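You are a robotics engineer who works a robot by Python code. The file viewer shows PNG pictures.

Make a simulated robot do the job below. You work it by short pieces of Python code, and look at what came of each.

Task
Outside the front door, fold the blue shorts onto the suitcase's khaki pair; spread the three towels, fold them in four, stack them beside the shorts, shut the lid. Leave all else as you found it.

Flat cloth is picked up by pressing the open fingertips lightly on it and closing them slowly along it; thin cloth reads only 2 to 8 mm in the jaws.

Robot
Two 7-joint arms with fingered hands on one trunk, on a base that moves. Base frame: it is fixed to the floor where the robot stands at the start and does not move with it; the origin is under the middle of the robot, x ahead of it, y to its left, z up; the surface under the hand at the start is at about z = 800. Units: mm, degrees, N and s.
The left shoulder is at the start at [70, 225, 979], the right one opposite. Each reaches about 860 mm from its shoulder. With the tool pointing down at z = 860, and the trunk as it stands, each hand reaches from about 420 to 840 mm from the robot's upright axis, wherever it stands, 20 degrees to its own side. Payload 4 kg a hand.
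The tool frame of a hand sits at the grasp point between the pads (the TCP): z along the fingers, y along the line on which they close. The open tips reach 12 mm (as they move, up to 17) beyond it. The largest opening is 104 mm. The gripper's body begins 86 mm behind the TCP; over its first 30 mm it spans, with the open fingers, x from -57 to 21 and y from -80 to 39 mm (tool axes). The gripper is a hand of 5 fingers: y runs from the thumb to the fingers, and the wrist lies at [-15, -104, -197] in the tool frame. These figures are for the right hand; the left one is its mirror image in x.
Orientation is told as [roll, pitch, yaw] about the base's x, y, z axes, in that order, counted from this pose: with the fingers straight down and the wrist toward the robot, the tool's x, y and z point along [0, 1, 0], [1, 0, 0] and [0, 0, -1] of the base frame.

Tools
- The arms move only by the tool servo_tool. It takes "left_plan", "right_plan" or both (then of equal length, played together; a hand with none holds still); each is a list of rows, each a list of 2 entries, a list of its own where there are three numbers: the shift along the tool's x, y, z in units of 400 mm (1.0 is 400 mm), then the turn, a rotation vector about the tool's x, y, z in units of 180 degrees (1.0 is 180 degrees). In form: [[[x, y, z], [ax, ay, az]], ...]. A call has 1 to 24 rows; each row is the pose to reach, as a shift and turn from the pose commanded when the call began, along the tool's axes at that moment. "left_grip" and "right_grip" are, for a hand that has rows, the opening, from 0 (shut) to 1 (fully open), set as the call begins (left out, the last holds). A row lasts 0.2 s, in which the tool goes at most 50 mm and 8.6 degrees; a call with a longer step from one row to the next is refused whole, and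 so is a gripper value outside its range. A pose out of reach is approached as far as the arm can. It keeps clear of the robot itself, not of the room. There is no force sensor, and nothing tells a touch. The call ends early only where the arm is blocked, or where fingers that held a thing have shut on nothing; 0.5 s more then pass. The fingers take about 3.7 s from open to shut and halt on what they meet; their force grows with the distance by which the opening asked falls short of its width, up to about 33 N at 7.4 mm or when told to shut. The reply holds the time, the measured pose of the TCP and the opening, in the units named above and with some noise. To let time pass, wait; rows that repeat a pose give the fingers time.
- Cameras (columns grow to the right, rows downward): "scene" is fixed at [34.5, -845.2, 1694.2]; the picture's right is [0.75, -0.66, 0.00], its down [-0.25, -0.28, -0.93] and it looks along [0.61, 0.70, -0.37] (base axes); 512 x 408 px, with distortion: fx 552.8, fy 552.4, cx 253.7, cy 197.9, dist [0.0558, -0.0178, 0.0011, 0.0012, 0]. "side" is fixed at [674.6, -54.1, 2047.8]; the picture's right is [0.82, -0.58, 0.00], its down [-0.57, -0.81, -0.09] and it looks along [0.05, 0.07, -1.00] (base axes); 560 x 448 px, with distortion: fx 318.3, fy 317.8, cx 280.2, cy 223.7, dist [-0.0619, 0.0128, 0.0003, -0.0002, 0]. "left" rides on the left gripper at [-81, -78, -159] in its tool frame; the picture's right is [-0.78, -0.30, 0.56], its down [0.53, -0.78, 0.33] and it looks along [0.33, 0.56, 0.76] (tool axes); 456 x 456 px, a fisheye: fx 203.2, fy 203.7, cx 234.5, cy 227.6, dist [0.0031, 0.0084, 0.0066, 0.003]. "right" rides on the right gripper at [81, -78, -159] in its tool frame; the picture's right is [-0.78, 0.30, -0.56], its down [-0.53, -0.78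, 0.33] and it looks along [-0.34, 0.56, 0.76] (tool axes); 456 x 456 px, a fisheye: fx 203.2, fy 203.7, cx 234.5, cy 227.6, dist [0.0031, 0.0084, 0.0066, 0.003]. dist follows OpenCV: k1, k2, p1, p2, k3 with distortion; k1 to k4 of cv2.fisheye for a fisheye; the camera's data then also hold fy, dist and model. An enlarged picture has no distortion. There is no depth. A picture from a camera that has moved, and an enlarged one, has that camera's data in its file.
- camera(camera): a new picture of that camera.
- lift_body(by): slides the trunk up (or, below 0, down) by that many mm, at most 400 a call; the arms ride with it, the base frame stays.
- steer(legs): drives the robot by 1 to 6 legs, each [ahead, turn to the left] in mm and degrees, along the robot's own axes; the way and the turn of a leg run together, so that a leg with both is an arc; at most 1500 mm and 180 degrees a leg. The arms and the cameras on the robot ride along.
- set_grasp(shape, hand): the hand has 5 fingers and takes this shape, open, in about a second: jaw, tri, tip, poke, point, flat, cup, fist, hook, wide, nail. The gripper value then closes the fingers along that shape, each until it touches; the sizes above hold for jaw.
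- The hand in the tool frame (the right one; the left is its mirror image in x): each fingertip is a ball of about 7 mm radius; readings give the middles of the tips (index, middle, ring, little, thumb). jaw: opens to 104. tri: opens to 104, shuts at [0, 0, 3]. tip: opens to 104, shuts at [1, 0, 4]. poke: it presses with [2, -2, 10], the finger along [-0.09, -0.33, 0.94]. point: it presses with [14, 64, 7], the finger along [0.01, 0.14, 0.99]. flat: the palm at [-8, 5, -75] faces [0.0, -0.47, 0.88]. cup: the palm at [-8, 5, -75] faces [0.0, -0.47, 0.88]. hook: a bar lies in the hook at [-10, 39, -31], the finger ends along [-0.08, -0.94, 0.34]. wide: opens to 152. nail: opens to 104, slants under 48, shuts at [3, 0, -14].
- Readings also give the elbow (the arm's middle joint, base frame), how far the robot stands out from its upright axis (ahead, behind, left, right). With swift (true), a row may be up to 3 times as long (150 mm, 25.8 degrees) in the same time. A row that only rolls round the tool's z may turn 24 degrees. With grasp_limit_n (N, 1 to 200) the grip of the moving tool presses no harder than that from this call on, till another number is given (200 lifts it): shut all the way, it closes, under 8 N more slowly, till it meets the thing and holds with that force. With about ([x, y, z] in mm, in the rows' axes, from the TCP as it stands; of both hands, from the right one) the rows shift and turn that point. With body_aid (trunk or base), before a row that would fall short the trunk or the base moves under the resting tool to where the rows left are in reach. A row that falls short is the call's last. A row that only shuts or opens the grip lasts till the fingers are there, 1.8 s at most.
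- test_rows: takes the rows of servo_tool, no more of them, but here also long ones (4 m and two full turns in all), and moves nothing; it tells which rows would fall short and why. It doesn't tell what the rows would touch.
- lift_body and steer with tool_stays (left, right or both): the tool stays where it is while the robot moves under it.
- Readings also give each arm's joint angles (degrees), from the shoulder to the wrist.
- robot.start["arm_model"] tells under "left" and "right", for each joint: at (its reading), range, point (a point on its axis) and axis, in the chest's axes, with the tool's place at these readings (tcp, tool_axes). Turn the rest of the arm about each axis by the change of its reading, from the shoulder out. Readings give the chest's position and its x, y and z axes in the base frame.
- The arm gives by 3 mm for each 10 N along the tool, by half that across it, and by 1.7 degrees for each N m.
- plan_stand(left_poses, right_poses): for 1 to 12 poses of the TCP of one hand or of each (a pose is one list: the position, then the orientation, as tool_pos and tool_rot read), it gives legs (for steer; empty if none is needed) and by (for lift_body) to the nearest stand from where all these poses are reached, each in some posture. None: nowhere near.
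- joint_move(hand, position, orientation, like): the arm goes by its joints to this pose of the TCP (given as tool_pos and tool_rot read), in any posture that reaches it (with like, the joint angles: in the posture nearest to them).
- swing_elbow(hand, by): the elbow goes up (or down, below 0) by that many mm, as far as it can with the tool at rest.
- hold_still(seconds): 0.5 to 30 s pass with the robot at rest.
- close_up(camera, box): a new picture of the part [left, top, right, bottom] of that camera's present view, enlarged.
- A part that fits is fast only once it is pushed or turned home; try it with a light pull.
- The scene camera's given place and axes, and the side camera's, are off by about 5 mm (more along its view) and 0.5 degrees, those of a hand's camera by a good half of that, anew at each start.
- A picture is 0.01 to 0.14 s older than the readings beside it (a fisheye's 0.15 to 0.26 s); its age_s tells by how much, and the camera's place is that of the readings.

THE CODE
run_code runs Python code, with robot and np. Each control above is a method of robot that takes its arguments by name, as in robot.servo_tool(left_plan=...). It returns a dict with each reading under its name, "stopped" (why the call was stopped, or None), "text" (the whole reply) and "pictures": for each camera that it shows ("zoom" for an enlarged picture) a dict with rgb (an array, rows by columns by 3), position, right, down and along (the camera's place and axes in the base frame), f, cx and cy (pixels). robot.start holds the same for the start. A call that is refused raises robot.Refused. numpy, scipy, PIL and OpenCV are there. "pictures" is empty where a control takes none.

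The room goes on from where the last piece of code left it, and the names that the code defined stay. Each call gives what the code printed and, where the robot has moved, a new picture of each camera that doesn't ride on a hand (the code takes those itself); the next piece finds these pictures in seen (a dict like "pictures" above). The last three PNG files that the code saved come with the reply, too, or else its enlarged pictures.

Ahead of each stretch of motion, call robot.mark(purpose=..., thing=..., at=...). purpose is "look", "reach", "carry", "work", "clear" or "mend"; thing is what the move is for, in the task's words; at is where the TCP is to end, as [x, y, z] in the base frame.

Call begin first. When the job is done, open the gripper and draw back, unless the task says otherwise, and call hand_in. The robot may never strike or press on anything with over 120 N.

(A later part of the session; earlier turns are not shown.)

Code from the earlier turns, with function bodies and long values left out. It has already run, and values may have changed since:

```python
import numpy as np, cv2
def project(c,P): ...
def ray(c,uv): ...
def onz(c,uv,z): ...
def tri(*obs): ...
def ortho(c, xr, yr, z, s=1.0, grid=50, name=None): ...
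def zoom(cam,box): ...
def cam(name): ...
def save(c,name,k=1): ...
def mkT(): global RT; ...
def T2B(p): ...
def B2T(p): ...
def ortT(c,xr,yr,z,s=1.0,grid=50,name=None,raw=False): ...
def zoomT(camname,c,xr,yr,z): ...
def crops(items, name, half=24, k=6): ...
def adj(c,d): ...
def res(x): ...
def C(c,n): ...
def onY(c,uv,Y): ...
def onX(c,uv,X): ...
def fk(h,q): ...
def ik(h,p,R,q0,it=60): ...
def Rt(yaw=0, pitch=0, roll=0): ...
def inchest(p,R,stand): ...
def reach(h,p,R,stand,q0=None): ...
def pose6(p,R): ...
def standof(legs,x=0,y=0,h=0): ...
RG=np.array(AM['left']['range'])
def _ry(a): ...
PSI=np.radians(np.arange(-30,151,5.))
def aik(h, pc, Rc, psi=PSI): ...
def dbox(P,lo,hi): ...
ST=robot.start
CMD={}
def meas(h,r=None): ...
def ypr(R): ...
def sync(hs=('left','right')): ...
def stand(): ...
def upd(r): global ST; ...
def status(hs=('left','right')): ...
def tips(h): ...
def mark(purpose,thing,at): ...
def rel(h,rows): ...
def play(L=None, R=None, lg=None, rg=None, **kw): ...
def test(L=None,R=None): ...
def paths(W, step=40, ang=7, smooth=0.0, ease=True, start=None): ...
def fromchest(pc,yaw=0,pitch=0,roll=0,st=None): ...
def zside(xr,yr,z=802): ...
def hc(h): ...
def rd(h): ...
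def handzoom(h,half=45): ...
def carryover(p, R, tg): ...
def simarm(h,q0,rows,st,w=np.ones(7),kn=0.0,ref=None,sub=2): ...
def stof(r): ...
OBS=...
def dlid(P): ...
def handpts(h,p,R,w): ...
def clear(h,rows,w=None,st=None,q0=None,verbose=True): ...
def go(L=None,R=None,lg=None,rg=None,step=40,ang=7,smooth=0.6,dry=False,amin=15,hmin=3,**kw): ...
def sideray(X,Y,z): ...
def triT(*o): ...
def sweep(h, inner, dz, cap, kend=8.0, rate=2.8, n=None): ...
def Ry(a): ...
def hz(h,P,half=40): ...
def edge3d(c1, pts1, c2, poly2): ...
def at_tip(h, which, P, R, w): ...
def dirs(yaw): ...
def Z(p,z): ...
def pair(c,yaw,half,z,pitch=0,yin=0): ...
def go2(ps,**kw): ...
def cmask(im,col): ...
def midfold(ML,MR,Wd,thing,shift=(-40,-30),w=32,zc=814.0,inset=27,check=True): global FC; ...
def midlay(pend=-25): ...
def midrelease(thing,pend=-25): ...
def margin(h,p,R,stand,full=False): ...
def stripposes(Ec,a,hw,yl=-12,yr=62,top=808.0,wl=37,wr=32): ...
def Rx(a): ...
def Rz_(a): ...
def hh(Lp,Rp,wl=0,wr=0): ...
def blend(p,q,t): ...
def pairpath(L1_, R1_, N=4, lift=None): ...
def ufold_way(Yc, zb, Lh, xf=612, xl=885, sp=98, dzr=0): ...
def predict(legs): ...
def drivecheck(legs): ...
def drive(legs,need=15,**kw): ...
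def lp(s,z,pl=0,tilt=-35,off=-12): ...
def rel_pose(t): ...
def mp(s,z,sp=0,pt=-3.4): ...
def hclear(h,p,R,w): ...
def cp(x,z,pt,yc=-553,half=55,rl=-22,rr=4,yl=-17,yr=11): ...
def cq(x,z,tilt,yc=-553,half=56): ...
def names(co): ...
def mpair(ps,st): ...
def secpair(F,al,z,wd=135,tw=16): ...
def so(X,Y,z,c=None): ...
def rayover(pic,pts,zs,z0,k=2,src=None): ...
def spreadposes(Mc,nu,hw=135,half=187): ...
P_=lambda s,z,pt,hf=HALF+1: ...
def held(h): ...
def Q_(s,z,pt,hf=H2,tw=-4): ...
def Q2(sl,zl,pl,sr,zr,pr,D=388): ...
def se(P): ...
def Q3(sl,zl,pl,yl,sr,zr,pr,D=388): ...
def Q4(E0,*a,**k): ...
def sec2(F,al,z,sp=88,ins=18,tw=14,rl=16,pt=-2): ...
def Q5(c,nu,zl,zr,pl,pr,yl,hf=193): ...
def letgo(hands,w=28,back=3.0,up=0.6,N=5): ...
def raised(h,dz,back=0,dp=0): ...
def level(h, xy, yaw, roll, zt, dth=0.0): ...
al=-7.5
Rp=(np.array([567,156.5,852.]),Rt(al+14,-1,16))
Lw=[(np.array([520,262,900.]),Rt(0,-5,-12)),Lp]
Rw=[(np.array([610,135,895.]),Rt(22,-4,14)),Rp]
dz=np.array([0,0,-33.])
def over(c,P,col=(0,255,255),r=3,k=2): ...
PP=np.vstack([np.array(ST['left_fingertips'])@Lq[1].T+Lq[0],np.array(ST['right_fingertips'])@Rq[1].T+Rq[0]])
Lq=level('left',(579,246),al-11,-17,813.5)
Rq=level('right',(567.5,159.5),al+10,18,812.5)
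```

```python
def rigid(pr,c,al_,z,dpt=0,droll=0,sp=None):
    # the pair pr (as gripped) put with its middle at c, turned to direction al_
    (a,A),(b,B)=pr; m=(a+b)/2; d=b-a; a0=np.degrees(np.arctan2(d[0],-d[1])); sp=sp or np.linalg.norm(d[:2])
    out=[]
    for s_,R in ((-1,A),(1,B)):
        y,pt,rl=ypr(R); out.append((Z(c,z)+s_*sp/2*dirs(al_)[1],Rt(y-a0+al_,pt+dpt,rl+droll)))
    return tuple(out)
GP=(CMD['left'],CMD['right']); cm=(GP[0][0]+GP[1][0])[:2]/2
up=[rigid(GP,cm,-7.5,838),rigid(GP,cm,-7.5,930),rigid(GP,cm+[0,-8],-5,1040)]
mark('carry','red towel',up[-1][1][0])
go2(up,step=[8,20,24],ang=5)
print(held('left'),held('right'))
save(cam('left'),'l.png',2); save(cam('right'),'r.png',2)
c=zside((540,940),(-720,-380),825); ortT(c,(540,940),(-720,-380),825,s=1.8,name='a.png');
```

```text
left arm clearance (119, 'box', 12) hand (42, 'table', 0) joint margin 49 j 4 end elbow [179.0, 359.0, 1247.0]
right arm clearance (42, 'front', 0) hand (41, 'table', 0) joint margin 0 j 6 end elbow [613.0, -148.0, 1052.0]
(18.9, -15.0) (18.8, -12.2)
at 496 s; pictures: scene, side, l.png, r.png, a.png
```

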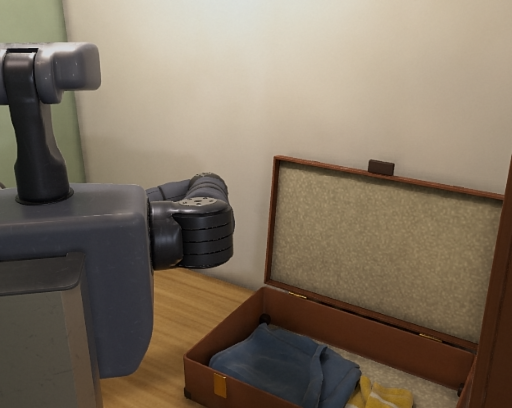

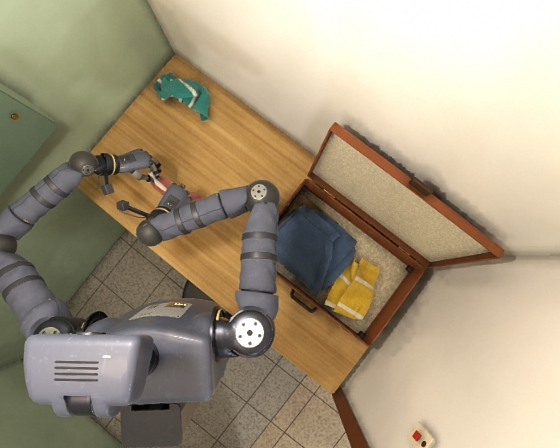

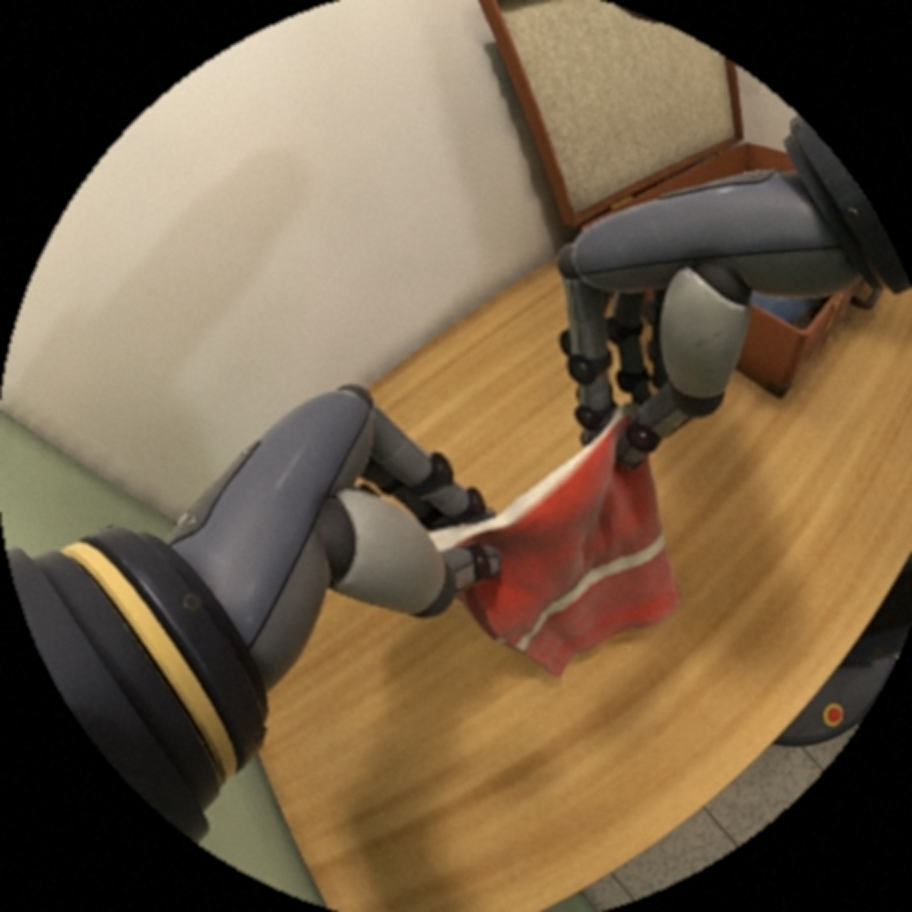

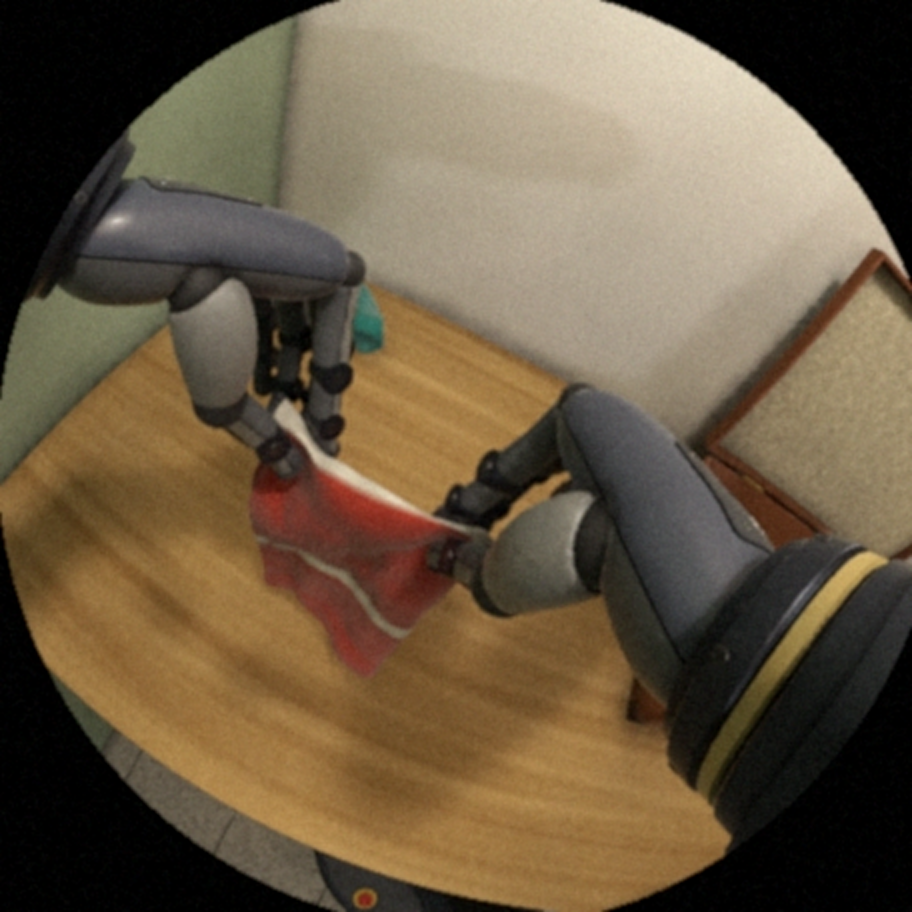

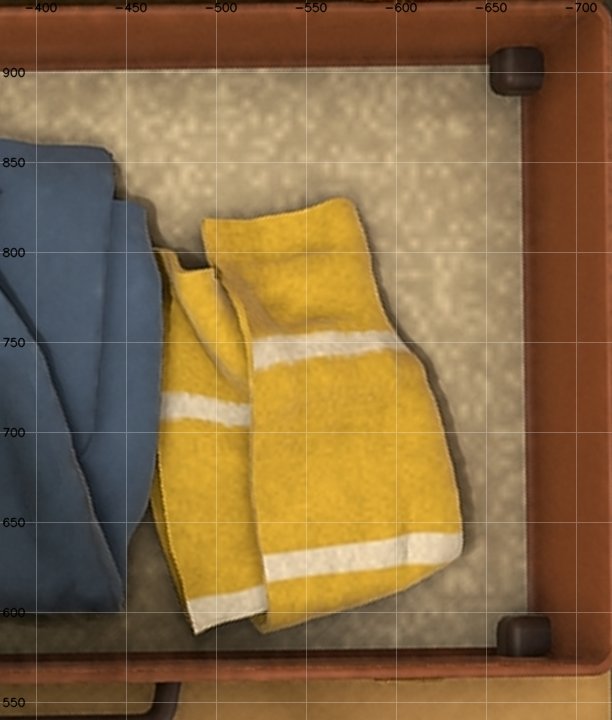

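```python
status()
st=stand()
for yw in (-40,-20,0,15):
    print(yw,[round(margin('right',np.array([785,-550,z]),Rt(yw,pt,0),st)) for z,pt in ((830,0),(950,-5),(1100,-20))])
for P,yw,pt in (((760,-500,1300),-10,-55),((770,-300,1340),20,-60),((780,-80,1300),50,-55),((700,120,1030),65,-25),((620,300,830),70,-10)):
    print(P,margin('right',np.array(P,float),Rt(yw,pt,0),st,True))
for P,yw in (((430,330,1060),10),((400,340,1060),20),((440,300,1060),10)):
    print(P,margin('left',np.array(P,float),Rt(yw,-8,-26),st,True))
c=zside((700,880),(-640,-440),828); save(c,'a.png',1.7)
c2=C(zoom('scene',[330,350,440,408]),'scene'); save(c2,'b.png',1.7)
```

```text
t 495.2 stand [250.7, -178.8, 42.1, 1297.8]
  left [577.1, 235.9, 1039.1] [-16.1, -2.7, -17.0] err [0.0, -2.3, -0.9] w 0.0 elbow [180.0, 360.0, 1248.0] q [78, 46, -87, 96, 106, -49, -13]
  right [570.4, 151.0, 1039.6] [5.3, -3.3, 18.0] err [1.0, -0.3, -0.4] w 0.0 elbow [718.0, -110.0, 1238.0] q [80, 10, -97, 116, 39, -109, 144]
-40 [25, 20, 3]
-20 [24, 22, 7]
0 [24, 24, 16]
15 [25, 26, 25]
(760, -500, 1300) (-7.1, {'q': [23.0, 35.0, 102.0, 151.0, 46.0, -111.0, -19.0], 'psi': -30, 'ok': None, 'E': [664.0, -385.0, 1058.0], 'd': 199, 'cm': 214, 'rm': 117})
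(770, -300, 1340) (-15.7, {'q': [39.0, 29.0, 71.0, 160.0, 53.0, -116.0, -3.0], 'psi': -30, 'ok': None, 'E': [706.0, -306.0, 1084.0], 'd': 153, 'cm': 168, 'rm': 162})
(780, -80, 1300) (-6.6, {'q': [40.0, -10.0, 37.0, 151.0, 31.0, -105.0, -25.0], 'psi': -30, 'ok': None, 'E': [590.0, -117.0, 1058.0], 'd': 202, 'cm': 63, 'rm': 95})
(700, 120, 1030) (20.6, {'q': [19.0, 26.0, -32.0, 123.0, 13.0, -64.0, 25.0], 'psi': 35, 'ok': [0.0, 130.0], 'E': [630.0, -322.0, 1019.0], 'd': 339, 'cm': 97, 'rm': 67})
(620, 300, 830) (13.9, {'q': [53.0, 4.0, -88.0, 64.0, 16.0, -41.0, 60.0], 'psi': 70, 'ok': [25.0, 120.0], 'E': [653.0, -122.0, 1102.0], 'd': 565, 'cm': 120, 'rm': 135})
(430, 330, 1060) (23.9, {'q': [15.0, 34.0, 10.0, 109.0, 77.0, -91.0, -7.0], 'psi': 30, 'ok': [5.0, 110.0], 'E': [93.0, 236.0, 1042.0], 'd': 404, 'cm': 215, 'rm': 72})
(400, 340, 1060) (28.8, {'q': [6.0, 38.0, 16.0, 115.0, 76.0, -85.0, -1.0], 'psi': 35, 'ok': [5.0, 100.0], 'E': [48.0, 222.0, 1045.0], 'd': 377, 'cm': 231, 'rm': 88})
(440, 300, 1060) (29.5, {'q': [13.0, 41.0, 3.0, 114.0, 80.0, -81.0, -1.0], 'psi': 40, 'ok': [5.0, 110.0], 'E': [62.0, 246.0, 1060.0], 'd': 380, 'cm': 227, 'rm': 102})
at 500 s; pictures: a.png, b.png
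```

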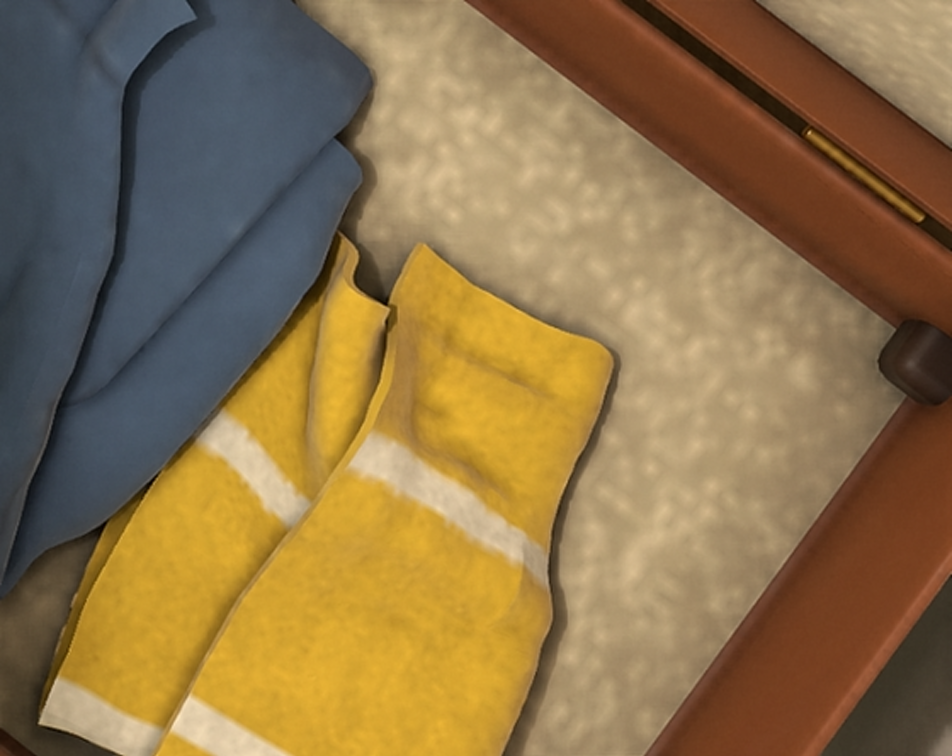

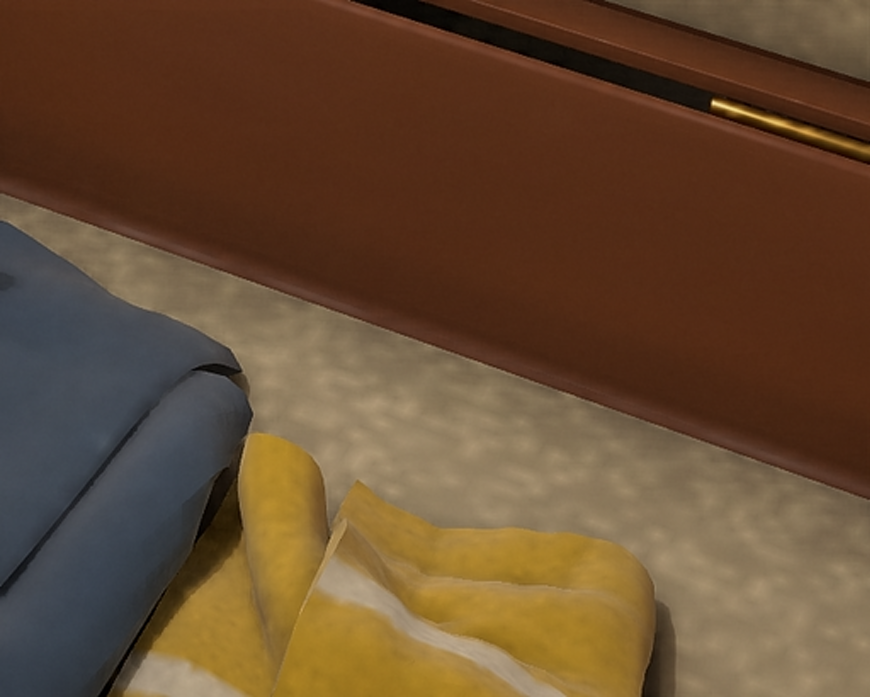

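```python
print(robot.start['text'][:1500])
for ch in (1298,1400,1480):
    s_=(st[0],st[1],st[2],ch)
    for P in ((800,-540,1200),(810,-520,1300),(820,-300,1320),(820,-80,1290)):
        best=max((margin('right',np.array(P,float),Rt(yw,pt,rl),s_),yw,pt,rl) for yw in (-20,10,40,70) for pt in (0,-20,-40) for rl in (0,25,50))
        print(ch,P,np.round(best))
```

```text
time: 0.0
left_tool_pos: [591.8, 225.0, 1249.9]
left_tool_rot: [0.1, 0.0, -0.1]
left_gripper_width: 103.8
left_shape: jaw
left_fingertips: [[-6.5, 57.6, 3.0], [11.1, 58.9, 4.1], [27.9, 59.6, -0.3], [42.9, 56.4, -19.1], [0.1, -58.7, 1.4]]
left_joint angles: [141.1, 16.2, -100.9, 31.2, 102.9, -98.0, 14.5]
left_elbow: [275.1, 298.0, 1228.0]
right_tool_pos: [497.6, -303.7, 1305.7]
right_tool_rot: [0.0, 0.1, 0.0]
right_gripper_width: 103.8
right_shape: jaw
right_fingertips: [[7.2, 57.2, 2.9], [-11.4, 58.3, 3.5], [-27.6, 58.5, 0.5], [-42.6, 57.1, -18.8], [-0.1, -58.9, 2.5]]
right_joint angles: [144.3, 25.0, -76.1, 34.8, -98.6, 115.0, -170.2]
right_elbow: [245.0, -347.0, 1231.0]
trunk travel left (down, up): [-474.0, 466.0]
robot x, y, heading: [1.5, -3.6, 0.0]
stands out: [670.0, 270.0, 360.0, 410.0]
chest position: [0.2, -0.0, 979.1]
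chest axes: [[1.0, 0.0, -0.0002], [0.0, 1.0, 0.0], [0.0002, 0.0, 1.0]]
1298 (800, -540, 1200) [ 22.  10. -20.   0.]
1298 (810, -520, 1300) [ 24. -20. -40.  50.]
1298 (820, -300, 1320) [ 37.  40. -40.  50.]
1298 (820, -80, 1290) [ 38.  70. -20.  25.]
1400 (800, -540, 1200) [ 25. -20.   0.  25.]
1400 (810, -520, 1300) [ 24. -20. -40.  50.]
1400 (820, -300, 1320) [ 37.  40. -40.  50.]
1400 (820, -80, 1290) [ 35.  70. -20.  25.]
1480 (800, -540, 1200) [ 29. -20.   0.  25.]
1480 (810, -520, 1300) [ 24. -20.   0.  25.]
1480 (820, -300, 1320) [ 37.  40. -40.  50.]
1480 (820, -80, 1290) [ 37.  70. -40.  25.]
at 500 s; pictures: none, as the robot has not moved
```

```python
pR,RR_=CMD['right']; pL,RL_=CMD['left']
Rw=[(pR+[0,-14,28],RR_),(np.array([640,0,1075.]),Rt(15,-8,16)),(np.array([750,-330,1040.]),Rt(15,-6,8)),(np.array([790,-548,905.]),Rt(8,-2,3))]
Lw=[(pL+[0,2,4],Rt(-16,-3,-20)),(np.array([530,275,1055.]),Rt(-5,-5,-26)),(np.array([460,315,1060.]),Rt(8,-8,-28)),(np.array([435,325,1060.]),Rt(12,-8,-28))]
go(L=Lw,R=Rw,rg=40,step=40,ang=7,dry=True)
```

```text
left arm clearance (76, 'box', 20) hand (104, 'box', 20) joint margin 34 j 4 end elbow [-6.0, 324.0, 1271.0]
right arm clearance (64, 'wallR', 20) hand (67, 'back', 20) joint margin 0 j 4 end elbow [484.0, -626.0, 1333.0]
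right hand would fall short: row 5, 6, 7, 8, 9, 10, 11, 12, 13, 14, 15, 16, 17, 18, 19, 20, 21 (row 5: joint 4 at its end (1 is at the shoulder); short by 14.0 mm and 1.0 degrees; another posture of the arm reaches the last pose; with body_aid the robot looks for a place from which the rows are in reach)
left fingertips at the last pose, as now bent (base frame): [[336.0, 426.0, 1061.0], [331.0, 441.0, 1050.0], [316.0, 453.0, 1048.0], [312.0, 472.0, 1051.0], [317.0, 424.0, 1056.0]]
right fingertips at the last pose, as now bent (base frame): [[913.0, -301.0, 899.0], [922.0, -314.0, 900.0], [923.0, -335.0, 902.0], [930.0, -347.0, 914.0], [900.0, -312.0, 901.0]]
NOT OK 21 rows
at 501 s; pictures: scene, side
```

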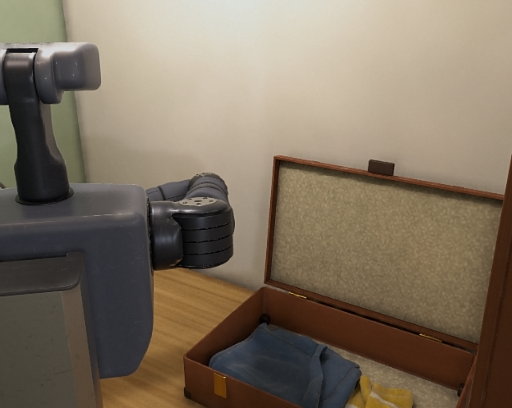

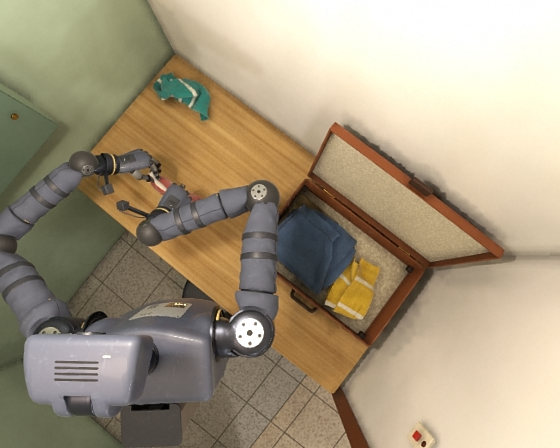

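```python
OBS['bell']=((455,-750,1260),(565,-712,1385))
print(RG)
def elb(h,W,step=40,ang=7):
    o=paths({h:W},step,ang,0.6)[h]; a,b,sim=clear(h,o); print(np.array([s[2] for s in sim])[::3].round().tolist()); print(sim[-1][0].round())
Rw=[(pR+[0,-14,24],RR_),(np.array([700,60,1020.]),Rt(25,-6,16)),(np.array([810,-120,985.]),Rt(25,-4,10)),(np.array([825,-360,950.]),Rt(15,-3,6)),(np.array([795,-548,900.]),Rt(8,-2,3))]
elb('right',Rw)
go(L=Lw[:2]+[(np.array([490,300,1058.]),Rt(2,-7,-28))]+Lw[2:],R=Rw,rg=40,step=40,ang=7,dry=True)
```

```text
[[ -66.  170.]
 [ -23.  147.]
 [-147.  147.]
 [   2.  144.]
 [-164.  164.]
 [-115.  115.]
 [-172.  172.]]
right arm clearance (31, 'bell', 20) hand (57, 'lid', 15) joint margin 4 j 6 end elbow [491.0, -626.0, 1329.0]
[[724.0, -118.0, 1243.0], [778.0, -249.0, 1264.0], [773.0, -382.0, 1276.0], [724.0, -489.0, 1285.0], [644.0, -569.0, 1293.0], [565.0, -610.0, 1313.0], [513.0, -623.0, 1329.0], [491.0, -626.0, 1329.0]]
[  77.  129. -129.  104.   22.   -3.   73.]
left arm clearance (76, 'box', 21) hand (104, 'box', 21) joint margin 34 j 4 end elbow [-6.0, 324.0, 1271.0]
right arm clearance (31, 'bell', 20) hand (47, 'lid', 15) joint margin 4 j 6 end elbow [491.0, -626.0, 1329.0]
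ok 22 rows
at 501 s; pictures: scene, side
```

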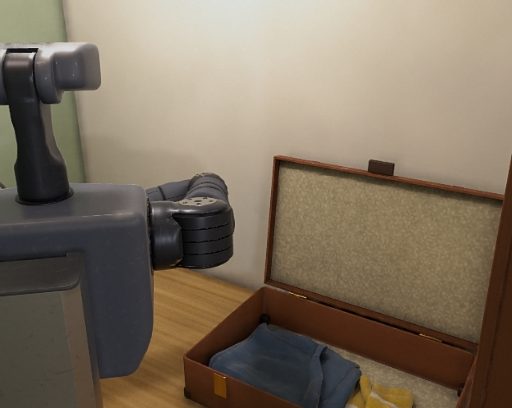

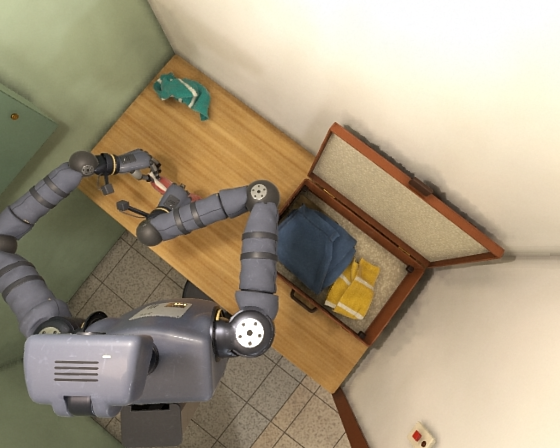

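```python
def qfam(h,p,R,st,ez,qref):
    pc,Rc,Rz=inchest(p,R,st); Q,E,W,d=aik(h,pc,Rc); ET=E@Rz.T+[st[0],st[1],st[3]]
    ok=((Q>RG[:,0])&(Q<RG[:,1])).all(1)&(PSI>-0.6)&(PSI<2.6)
    i=np.argmin(abs(ET[:,2]-ez)+1e4*~ok); return Q[i],ET[i]
def simpath(h,start,W,q0,step=40,ang=7,st=None,w=30):
    keep=CMD[h]; CMD[h]=start
    try: o=paths({h:W},step,ang,0.6)[h]
    finally: CMD[h]=keep
    a,b,sim=clear(h,o,w,st,q0); print('   elbows',np.array([s[2] for s in sim])[::4].round().astype(int).tolist(),'q',sim[-1][0].round().astype(int).tolist()); return sim[-1][0]
W1=(np.array([780,-40,990.]),Rt(25,-5,12))
q1=simpath('right',CMD['right'],Rw[:2]+[W1],ST['right_joint angles'])
pick=(np.array([790,-548,830.]),Rt(8,-2,3))
lift=[(np.array([790,-548,950.]),Rt(8,-6,6)),(np.array([800,-540,1150.]),Rt(0,-25,28)),(np.array([815,-500,1300.]),Rt(5,-35,45)),(np.array([830,-300,1320.]),Rt(35,-35,42)),(np.array([815,-70,1290.]),Rt(60,-28,25)),(np.array([720,120,1030.]),Rt(68,-15,10)),(np.array([630,290,830.]),Rt(70,-5,0))]
for ez in (1240,1150,1080):
    q,E_=qfam('right',*W1,st,ez,q1); print('== elbow',E_.round(),q.round())
    q2=simpath('right',W1,Rw[3:]+[pick],q); simpath('right',pick,lift,q2)
```

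```text
right arm clearance (147, 'lid', 4) hand (102, 'cleft', 8) joint margin 4 j 6 end elbow [758.0, -425.0, 1279.0]
   elbows [[724, -118, 1243], [783, -298, 1269], [758, -425, 1279]] q [85, 68, -112, 128, 25, -61, 105]
== elbow [ 750. -437. 1248.] [ 69.  69. -94. 128.  25. -63.  99.]
right arm clearance (30, 'bell', 14) hand (51, 'lid', 8) joint margin 2 j 3 end elbow [493.0, -626.0, 1265.0]
   elbows [[742, -454, 1253], [655, -561, 1307], [576, -601, 1353], [506, -623, 1339]] q [95, 127, -145, 95, -7, -3, 94]
right arm clearance (29, 'bell', 1) hand (50, 'table', 39) joint margin 0 j 1 end elbow [763.0, -246.0, 1400.0]
   elbows [[488, -627, 1281], [422, -620, 1371], [397, -614, 1381], [401, -611, 1394], [459, -609, 1412], [561, -583, 1428], [662, -503, 1453], [737, -391, 1441], [764, -247, 1398], [763, -246, 1400]] q [-66, 147, 44, 100, 13, -45, 123]
== elbow [ 712. -451. 1160.] [ 28.  63. -46. 128.  24. -71.  80.]
right arm clearance (46, 'bell', 13) hand (51, 'lid', 8) joint margin 0 j 7 end elbow [566.0, -610.0, 1309.0]
   elbows [[709, -469, 1175], [676, -539, 1344], [630, -557, 1406], [559, -603, 1375]] q [77, 114, -146, 95, -72, -17, 172]
right arm clearance (22, 'bell', 12) hand (50, 'table', 39) joint margin 0 j 2 end elbow [506.0, -129.0, 1019.0]
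   elbows [[544, -616, 1318], [386, -623, 1287], [389, -622, 1266], [392, -619, 1245], [479, -626, 1261], [589, -601, 1299], [697, -523, 1301], [750, -433, 1240], [574, -241, 996], [513, -176, 997]] q [26, -14, -26, 65, -164, 51, 172]
== elbow [ 660. -437. 1079.] [ 11.  48. -22. 128.  21. -78.  63.]
right arm clearance (59, 'bell', 7) hand (51, 'lid', 8) joint margin 0 j 1 end elbow [402.0, -592.0, 1153.0]
   elbows [[656, -457, 1090], [588, -580, 1187], [482, -613, 1199], [402, -603, 1178]] q [-61, 31, 46, 95, 71, -28, -10]
right arm clearance (17, 'bell', 10) hand (50, 'table', 39) joint margin 0 j 1 end elbow [763.0, -246.0, 1400.0]
   elbows [[396, -595, 1163], [351, -587, 1172], [348, -584, 1168], [417, -604, 1177], [506, -610, 1200], [602, -591, 1255], [695, -525, 1306], [750, -438, 1344], [770, -284, 1393], [763, -246, 1400]] q [-66, 147, 44, 100, 14, -46, 123]
at 501 s; pictures: none, as the robot has not moved
```

```python
def ride(pose,s0,s1):
    Rz=Rz_(s1[2]-s0[2]); p=Rz@(pose[0]-[s0[0],s0[1],0])+[s1[0],s1[1],s1[3]-s0[3]]; return p,Rz@pose[1]
W1=(np.array([790,-40,1010.]),Rt(42,-10,6))
Rw=[(pR+[0,-14,24],RR_),(np.array([690,70,1040.]),Rt(28,-8,14)),W1]
q1=simpath('right',CMD['right'],Rw,ST['right_joint angles'])
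for hd in (3,-8):
  s1=(st[0],st[1],hd,st[3]); W1r=ride(W1,st,s1); print('HD',hd,W1r[0].round(),ypr(W1r[1]))
  pick=(np.array([790,-548,830.]),Rt(0,-2,0))
  lift=[(np.array([790,-548,950.]),Rt(-3,-8,3)),(np.array([785,-540,1150.]),Rt(-10,-25,12)),(np.array([780,-520,1325.]),Rt(-15,-40,25))]
  for ez in (None,1160,1080):
    q,E_=(q1,np.zeros(3)) if ez is None else qfam('right',*W1,st,ez,q1); print('== elbow',E_.round(),q.round())
    q2=simpath('right',W1r,[(np.array([788,-540,930.]),Rt(0,-4,0)),pick],q,st=s1); simpath('right',pick,lift,q2,st=s1)
```

```text
right arm clearance (149, 'lid', 4) hand (114, 'lid', 8) joint margin 4 j 6 end elbow [749.0, -447.0, 1291.0]
   elbows [[725, -118, 1244], [783, -305, 1281], [749, -447, 1291]] q [91, 72, -115, 128, 25, -50, 87]
HD 3 [ 757. -411. 1010.] [  2.9 -10.    6. ]
== elbow [0. 0. 0.] [  91.   72. -115.  128.   25.  -50.   87.]
right arm clearance (-50, 'bell', 2) hand (52, 'table', 7) joint margin 18 j 4 end elbow [493.0, -683.0, 1242.0]
   elbows [[463, -703, 1290], [461, -704, 1280]] q [72, 65, -119, 93, 16, -26, 89]
right arm clearance (-46, 'bell', 2) hand (63, 'back', 0) joint margin 13 j 4 end elbow [329.0, -730.0, 1288.0]
   elbows [[484, -690, 1251], [402, -723, 1290], [340, -730, 1290], [327, -730, 1287]] q [114, 97, -92, 131, 50, -43, 69]
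== elbow [ 705. -468. 1166.] [ 23.  65. -38. 128.  30. -62.  59.]
right arm clearance (-13, 'wallR', 3) hand (52, 'table', 7) joint margin 18 j 4 end elbow [413.0, -677.0, 1138.0]
   elbows [[417, -694, 1172], [407, -700, 1180]] q [18, 61, -44, 93, 32, -38, 44]
right arm clearance (-39, 'wallR', 6) hand (63, 'back', 0) joint margin 13 j 4 end elbow [297.0, -710.0, 1406.0]
   elbows [[410, -684, 1147], [382, -721, 1239], [347, -725, 1357], [300, -711, 1404]] q [34, 113, -26, 131, 34, -27, 100]
== elbow [ 658. -447. 1084.] [  9.  49. -16. 128.  29. -71.  42.]
right arm clearance (23, 'wallR', 3) hand (52, 'table', 7) joint margin 18 j 4 end elbow [383.0, -641.0, 1078.0]
   elbows [[392, -649, 1089], [381, -665, 1106]] q [5, 49, -19, 93, 33, -46, 25]
right arm clearance (-22, 'wallR', 13) hand (63, 'back', 0) joint margin 13 j 4 end elbow [376.0, -712.0, 1197.0]
   elbows [[379, -647, 1084], [358, -686, 1135], [350, -699, 1158], [373, -710, 1190]] q [6, 70, 28, 131, 52, -59, 53]
HD -8 [ 703. -504. 1010.] [ -8.1 -10.    6. ]
== elbow [0. 0. 0.] [  91.   72. -115.  128.   25.  -50.   87.]
right arm clearance (-41, 'bell', 3) hand (52, 'table', 6) joint margin 20 j 4 end elbow [473.0, -676.0, 1227.0]
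   elbows [[376, -730, 1290], [461, -691, 1260]] q [75, 49, -119, 85, 27, -25, 79]
right arm clearance (-49, 'wallR', 12) hand (63, 'back', 0) joint margin 19 j 4 end elbow [321.0, -739.0, 1330.0]
   elbows [[466, -683, 1237], [403, -722, 1292], [346, -737, 1314], [321, -739, 1328]] q [114, 79, -98, 125, 43, -39, 79]
== elbow [ 705. -468. 1166.] [ 23.  65. -38. 128.  30. -62.  59.]
right arm clearance (-19, 'wallR', 0) hand (52, 'table', 6) joint margin 20 j 4 end elbow [391.0, -653.0, 1097.0]
   elbows [[329, -709, 1159], [386, -669, 1115]] q [31, 46, -50, 85, 35, -43, 30]
right arm clearance (-33, 'wallR', 11) hand (63, 'back', 0) joint margin 19 j 4 end elbow [368.0, -721.0, 1214.0]
   elbows [[386, -660, 1103], [361, -698, 1150], [348, -718, 1189], [363, -722, 1212]] q [48, 65, -20, 125, 47, -56, 56]
== elbow [ 658. -447. 1084.] [  9.  49. -16. 128.  29. -71.  42.]
right arm clearance (29, 'wallR', 0) hand (52, 'table', 6) joint margin 20 j 4 end elbow [374.0, -617.0, 1054.0]
   elbows [[315, -661, 1083], [372, -631, 1066]] q [21, 37, -31, 85, 32, -49, 17]
right arm clearance (13, 'wallR', 11) hand (63, 'back', 0) joint margin 19 j 4 end elbow [415.0, -676.0, 1145.0]
   elbows [[371, -623, 1057], [357, -657, 1087], [366, -673, 1111], [408, -676, 1140]] q [42, 48, -4, 125, 45, -70, 42]
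at 501 s; pictures: none, as the robot has not moved
```

```python
def tst(h,W,dz=0):
    rows=[(p-[0,0,dz],R) for p,R in W]
    t=robot.test_rows(**{h+'_plan':rel(h,rows)})['text'].split('\n')[0]; return t[:260]
def V(x,y,z,yw,pt,rl=0): return (np.array([x,y,z],float),Rt(yw,pt,rl))
for dz_ in (0,140):
  for yp in (-10,-35):
    W=[V(690,70,1040+dz_*0.5,28,-8,14),V(800,-100,1010,25,-10,6),V(825,-360,970,yp*0.5,-8,2),V(790,-548,930,yp,-4),V(790,-548,830,yp,-2),V(790,-548,950,yp,-8),V(810,-545,1150,yp-8,-22,8),V(835,-520,1320,yp-5,-35,18),V(870,-300,1325,10,-35,18),V(850,-70,1290,40,-30,12),V(730,80,1040,55,-18,6),V(600,215,830,60,-8,0)]
    print(dz_,yp,tst('right',W,dz_))
    s1=(st[0],st[1],st[2],st[3]+dz_); print([round(margin('right',*w,s1)) for w in W])
```

```text
0 -10 right hand would fall short: row 7, 8, 9, 10, 11, 12 (row 7: joint 2, 7 at its end (1 is at the shoulder); short by 40.0 mm and 3.0 degrees; another posture of the arm reaches the last pose; with body_aid the robot looks for a place from which the rows are in 
[14, 10, 11, 24, 23, 22, 12, 17, 10, 16, 19, 24]
0 -35 every row is in reach
[14, 10, 10, 23, 24, 19, 5, 6, 10, 16, 19, 24]
140 -10 right hand would fall short: row 5, 6, 8, 9 (row 5: joint 3, 7 at its end (1 is at the shoulder); short by 98.0 mm and 2.0 degrees; another posture of the arm reaches the last pose; with body_aid the robot looks for a place from which the rows are in reach)
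[19, 26, 30, 24, 30, 22, 19, 13, 6, 13, 33, 13]
140 -35 every row is in reach
[19, 26, 29, 26, 31, 24, 12, 2, 6, 13, 33, 13]
at 501 s; pictures: scene, side
```

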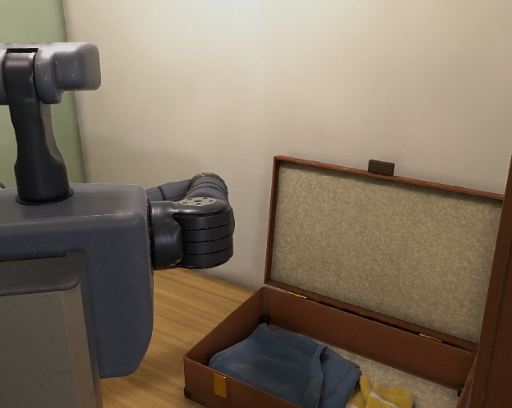

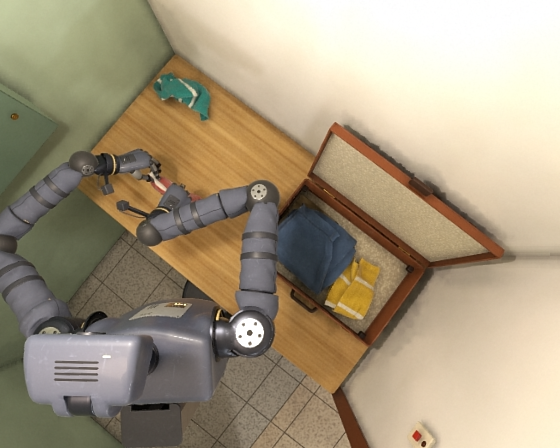

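```python
mark('mend','yellow towel',np.array([785,-545,900.]))
play(R=[CMD['right']]*4,rg=30)
pR,RR_=CMD['right']; pL,RL_=CMD['left']
print(held('left'))
Rw=[(pR+[0,-16,26],RR_),V(690,60,1050,28,-8,14),V(800,-100,1010,25,-10,6),V(820,-360,975,-17,-8,2),V(785,-545,905,-35,-3)]
Lw=[(pL+[0,1,2],Rt(-16,-3,-20)),V(545,265,1055,-8,-5,-25),V(490,300,1062,2,-7,-28),V(455,320,1062,9,-8,-28),V(435,330,1062,12,-8,-28)]
go(L=Lw,R=Rw,rg=50,step=38,ang=7)
status(); print(held('left'))
save(cam('left'),'l.png',2); save(cam('right'),'r.png',2)
```

```text
(18.9, -15.0)
left arm clearance (71, 'box', 22) hand (99, 'box', 22) joint margin 35 j 4 end elbow [-5.0, 325.0, 1271.0]
right arm clearance (34, 'bell', 22) hand (65, 'lid', 16) joint margin 4 j 6 end elbow [513.0, -623.0, 1321.0]
t 508.1 stand [251.0, -179.0, 42.1, 1299.9]
  left [435.4, 329.6, 1061.8] [12.0, -7.9, -27.9] err [0.4, -0.4, -0.2] w 0.0 elbow [-3.0, 326.0, 1275.0] q [71, 79, -84, 109, 120, -37, -14]
  right [786.0, -545.8, 903.7] [-35.0, -3.0, 0.1] err [1.0, -0.8, -1.3] w 48.7 elbow [514.0, -624.0, 1320.0] q [79, 124, -130, 118, 14, -50, 116]
(18.5, -13.1)
at 508 s; pictures: scene, side, l.png, r.png
```

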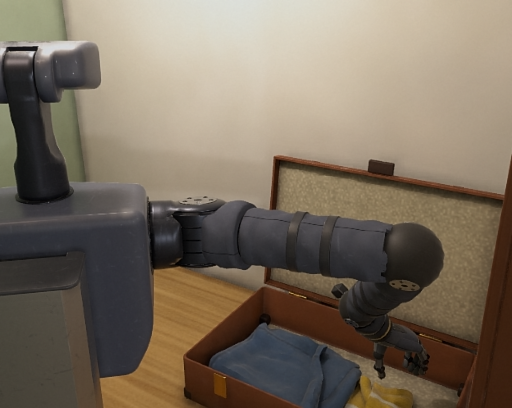

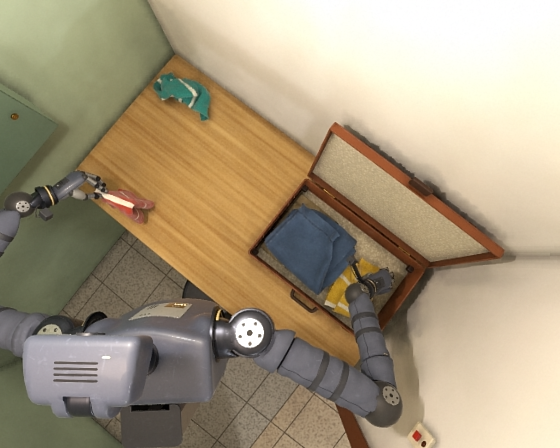

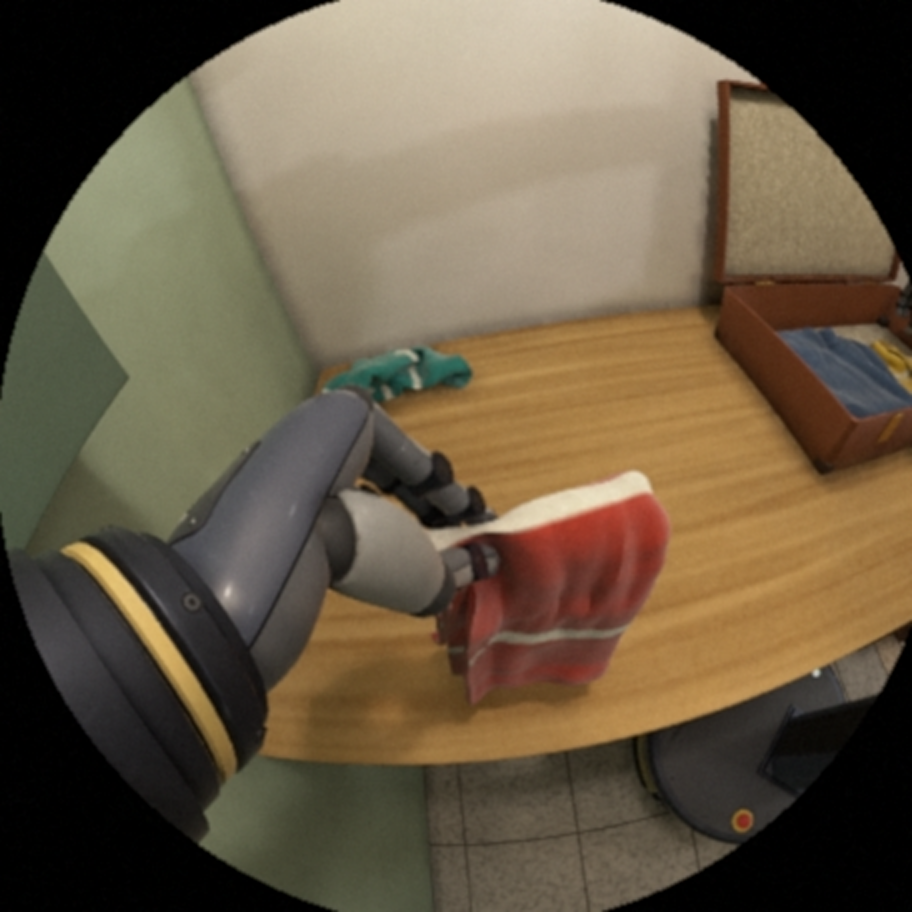

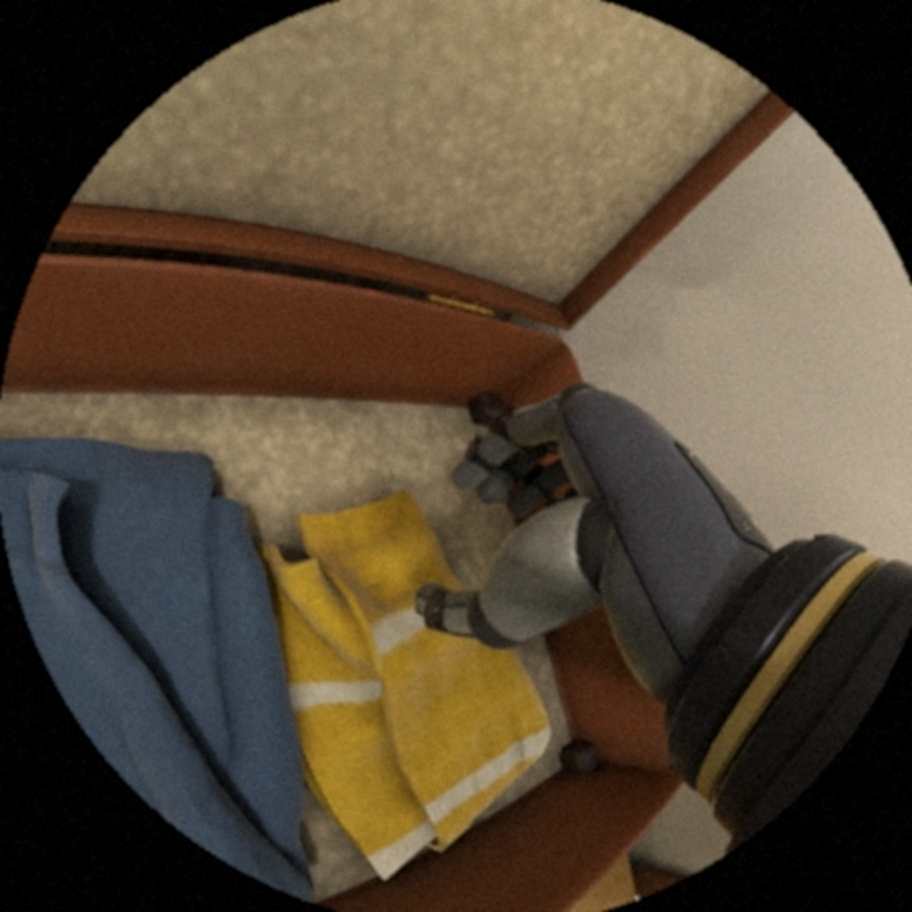

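```python
cr=cam('right')
print(triT((c,(421/1.7,243/1.7)),(cr,(301/2,516/2))), triT((c,(609/1.7,350/1.7)),(cr,(407/2,492/2))), triT((c,(362/1.7,450/1.7)),(cr,(377/2,640/2))))
Rq=(np.array([786,-545,830.]),Rt(-35,-3,0))
PP=np.array(ST['right_fingertips'])@Rq[1].T+Rq[0]; print(PP.round())
save(over(cr,PP,k=3)[600:1150,350:900],'r.png',1.5)
```

```text
(array([ 821. , -495.8,  804.8]), array([1.4, 1.4])) (array([ 834.1, -578.1,  802.4]), array([0.4, 0.4])) (array([ 739.8, -515.5,  846.7]), array([2.1, 2.1]))
[[ 815. -557.  828.]
 [ 806. -572.  828.]
 [ 797. -586.  832.]
 [ 789. -599.  843.]
 [ 759. -526.  826.]]
at 510 s; pictures: r.png
```

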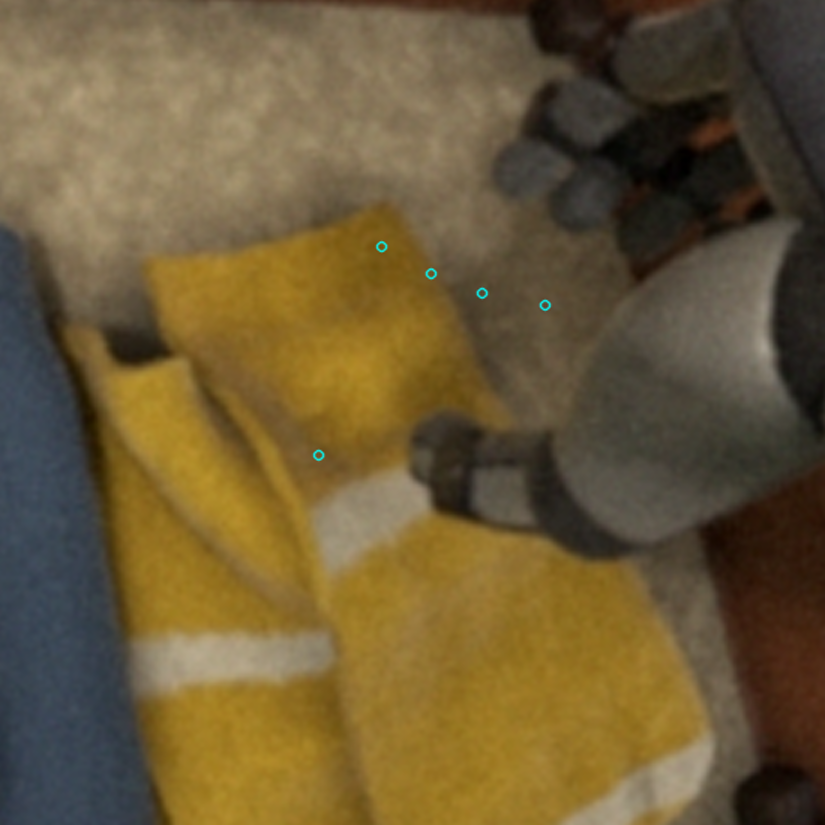

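```python
print(triT((c,(421/1.7,243/1.7)),(cr,(301/2,516/2)),(c2,(358/1.7,481/1.7))))
print(triT((c,(362/1.7,450/1.7)),(cr,(377/2,640/2)),(c2,(317/1.7,578/1.7))))
print(triT((c,(609/1.7,350/1.7)),(cr,(407/2,492/2)),(c2,(620/1.7,545/1.7))))
print(triT((c,(388/1.7,307/1.7)),(cr,(319/2,559/2))), triT((c,(341/1.7,232/1.7)),(cr,(262/2,544/2))))
c3=C(zoom('scene',[345,355,435,408]),'scene'); save(c3,'b.png',1.7)
save(zoom('right',[120,230,270,380]),'a.png',1.8)
```

```text
(array([ 820. , -494.5,  815.1]), array([0.7, 3. , 2.6]))
(array([ 739.8, -514.2,  849.8]), array([2.4, 2. , 0.5]))
(array([ 830.8, -571. ,  819. ]), array([2.9, 2.7, 1. ]))
(array([ 789.6, -495.4,  831.5]), array([1.2, 1.2])) (array([ 790.4, -453.1,  898. ]), array([1.9, 1.9]))
at 510 s; pictures: b.png, a.png
```

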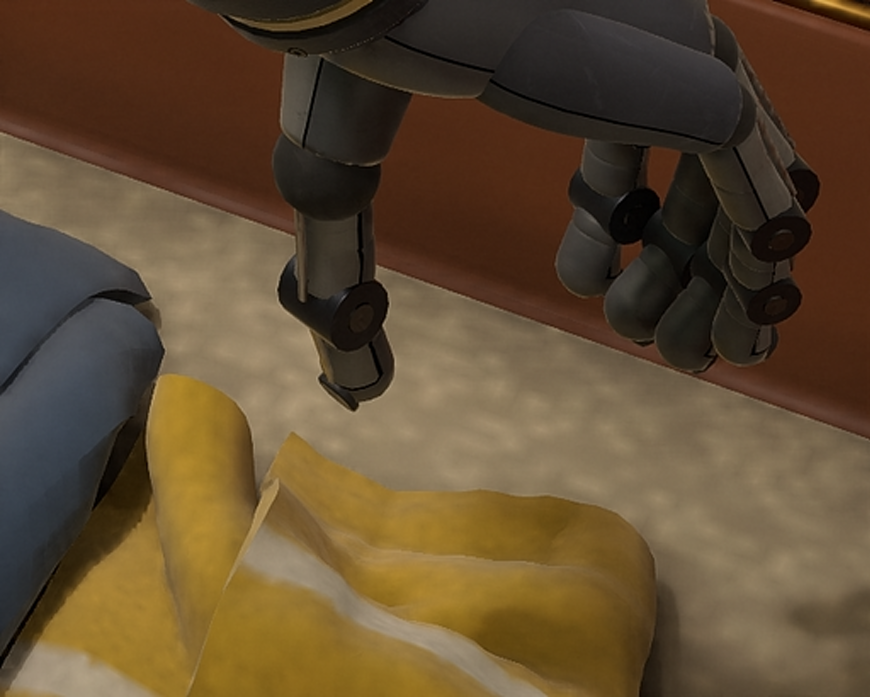

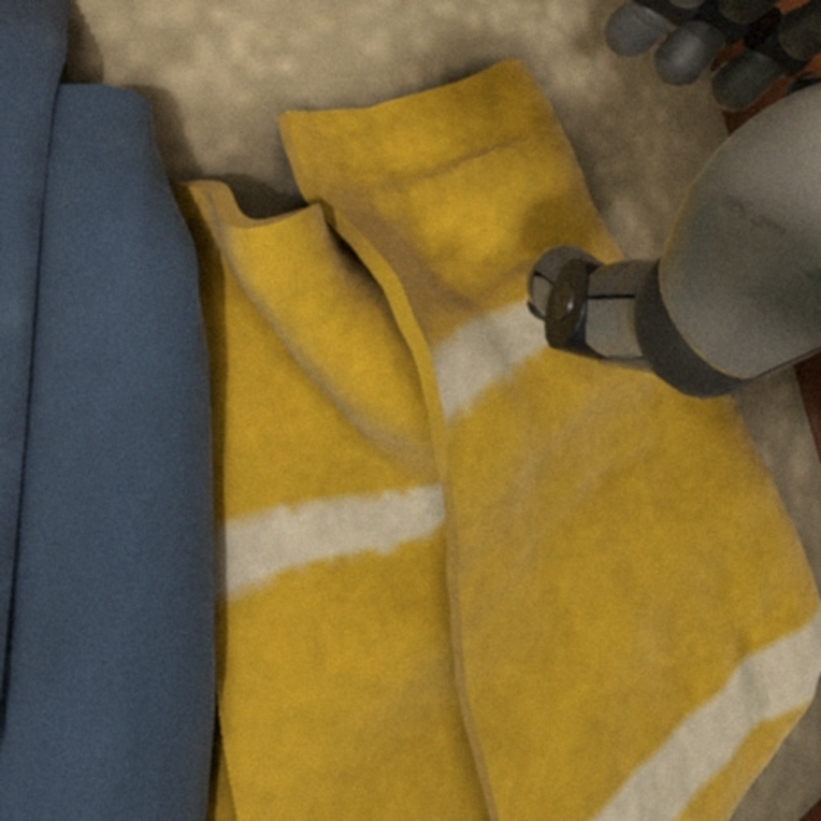

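```python
Rq=(np.array([790,-540,828.]),Rt(-32,6,0))
print((np.array(ST['right_fingertips'])@Rq[1].T+Rq[0]).round())
mark('reach','yellow towel',Rq[0])
go(R=[(Rq[0]+[0,0,26],Rq[1]),Rq],step=[22,8],ang=5)
print(rd('right'))
save(cam('right'),'r.png',2)
```

```text
[[ 819. -551.  821.]
 [ 810. -566.  821.]
 [ 803. -580.  825.]
 [ 797. -595.  836.]
 [ 762. -522.  829.]]
right arm clearance (35, 'bell', 0) hand (47, 'table', 6) joint margin 5 j 3 end elbow [575.0, -607.0, 1296.0]
r cmdz 828.0 err [1.3, -0.3, -0.2] rot [-0.2, 0.0, 0.1] w 49.0 tipz [3.6, 3.8, -0.2, -11.5, 2.5] tipy [30.9, 31.4, -32.9]
at 512 s; pictures: scene, side, r.png
```

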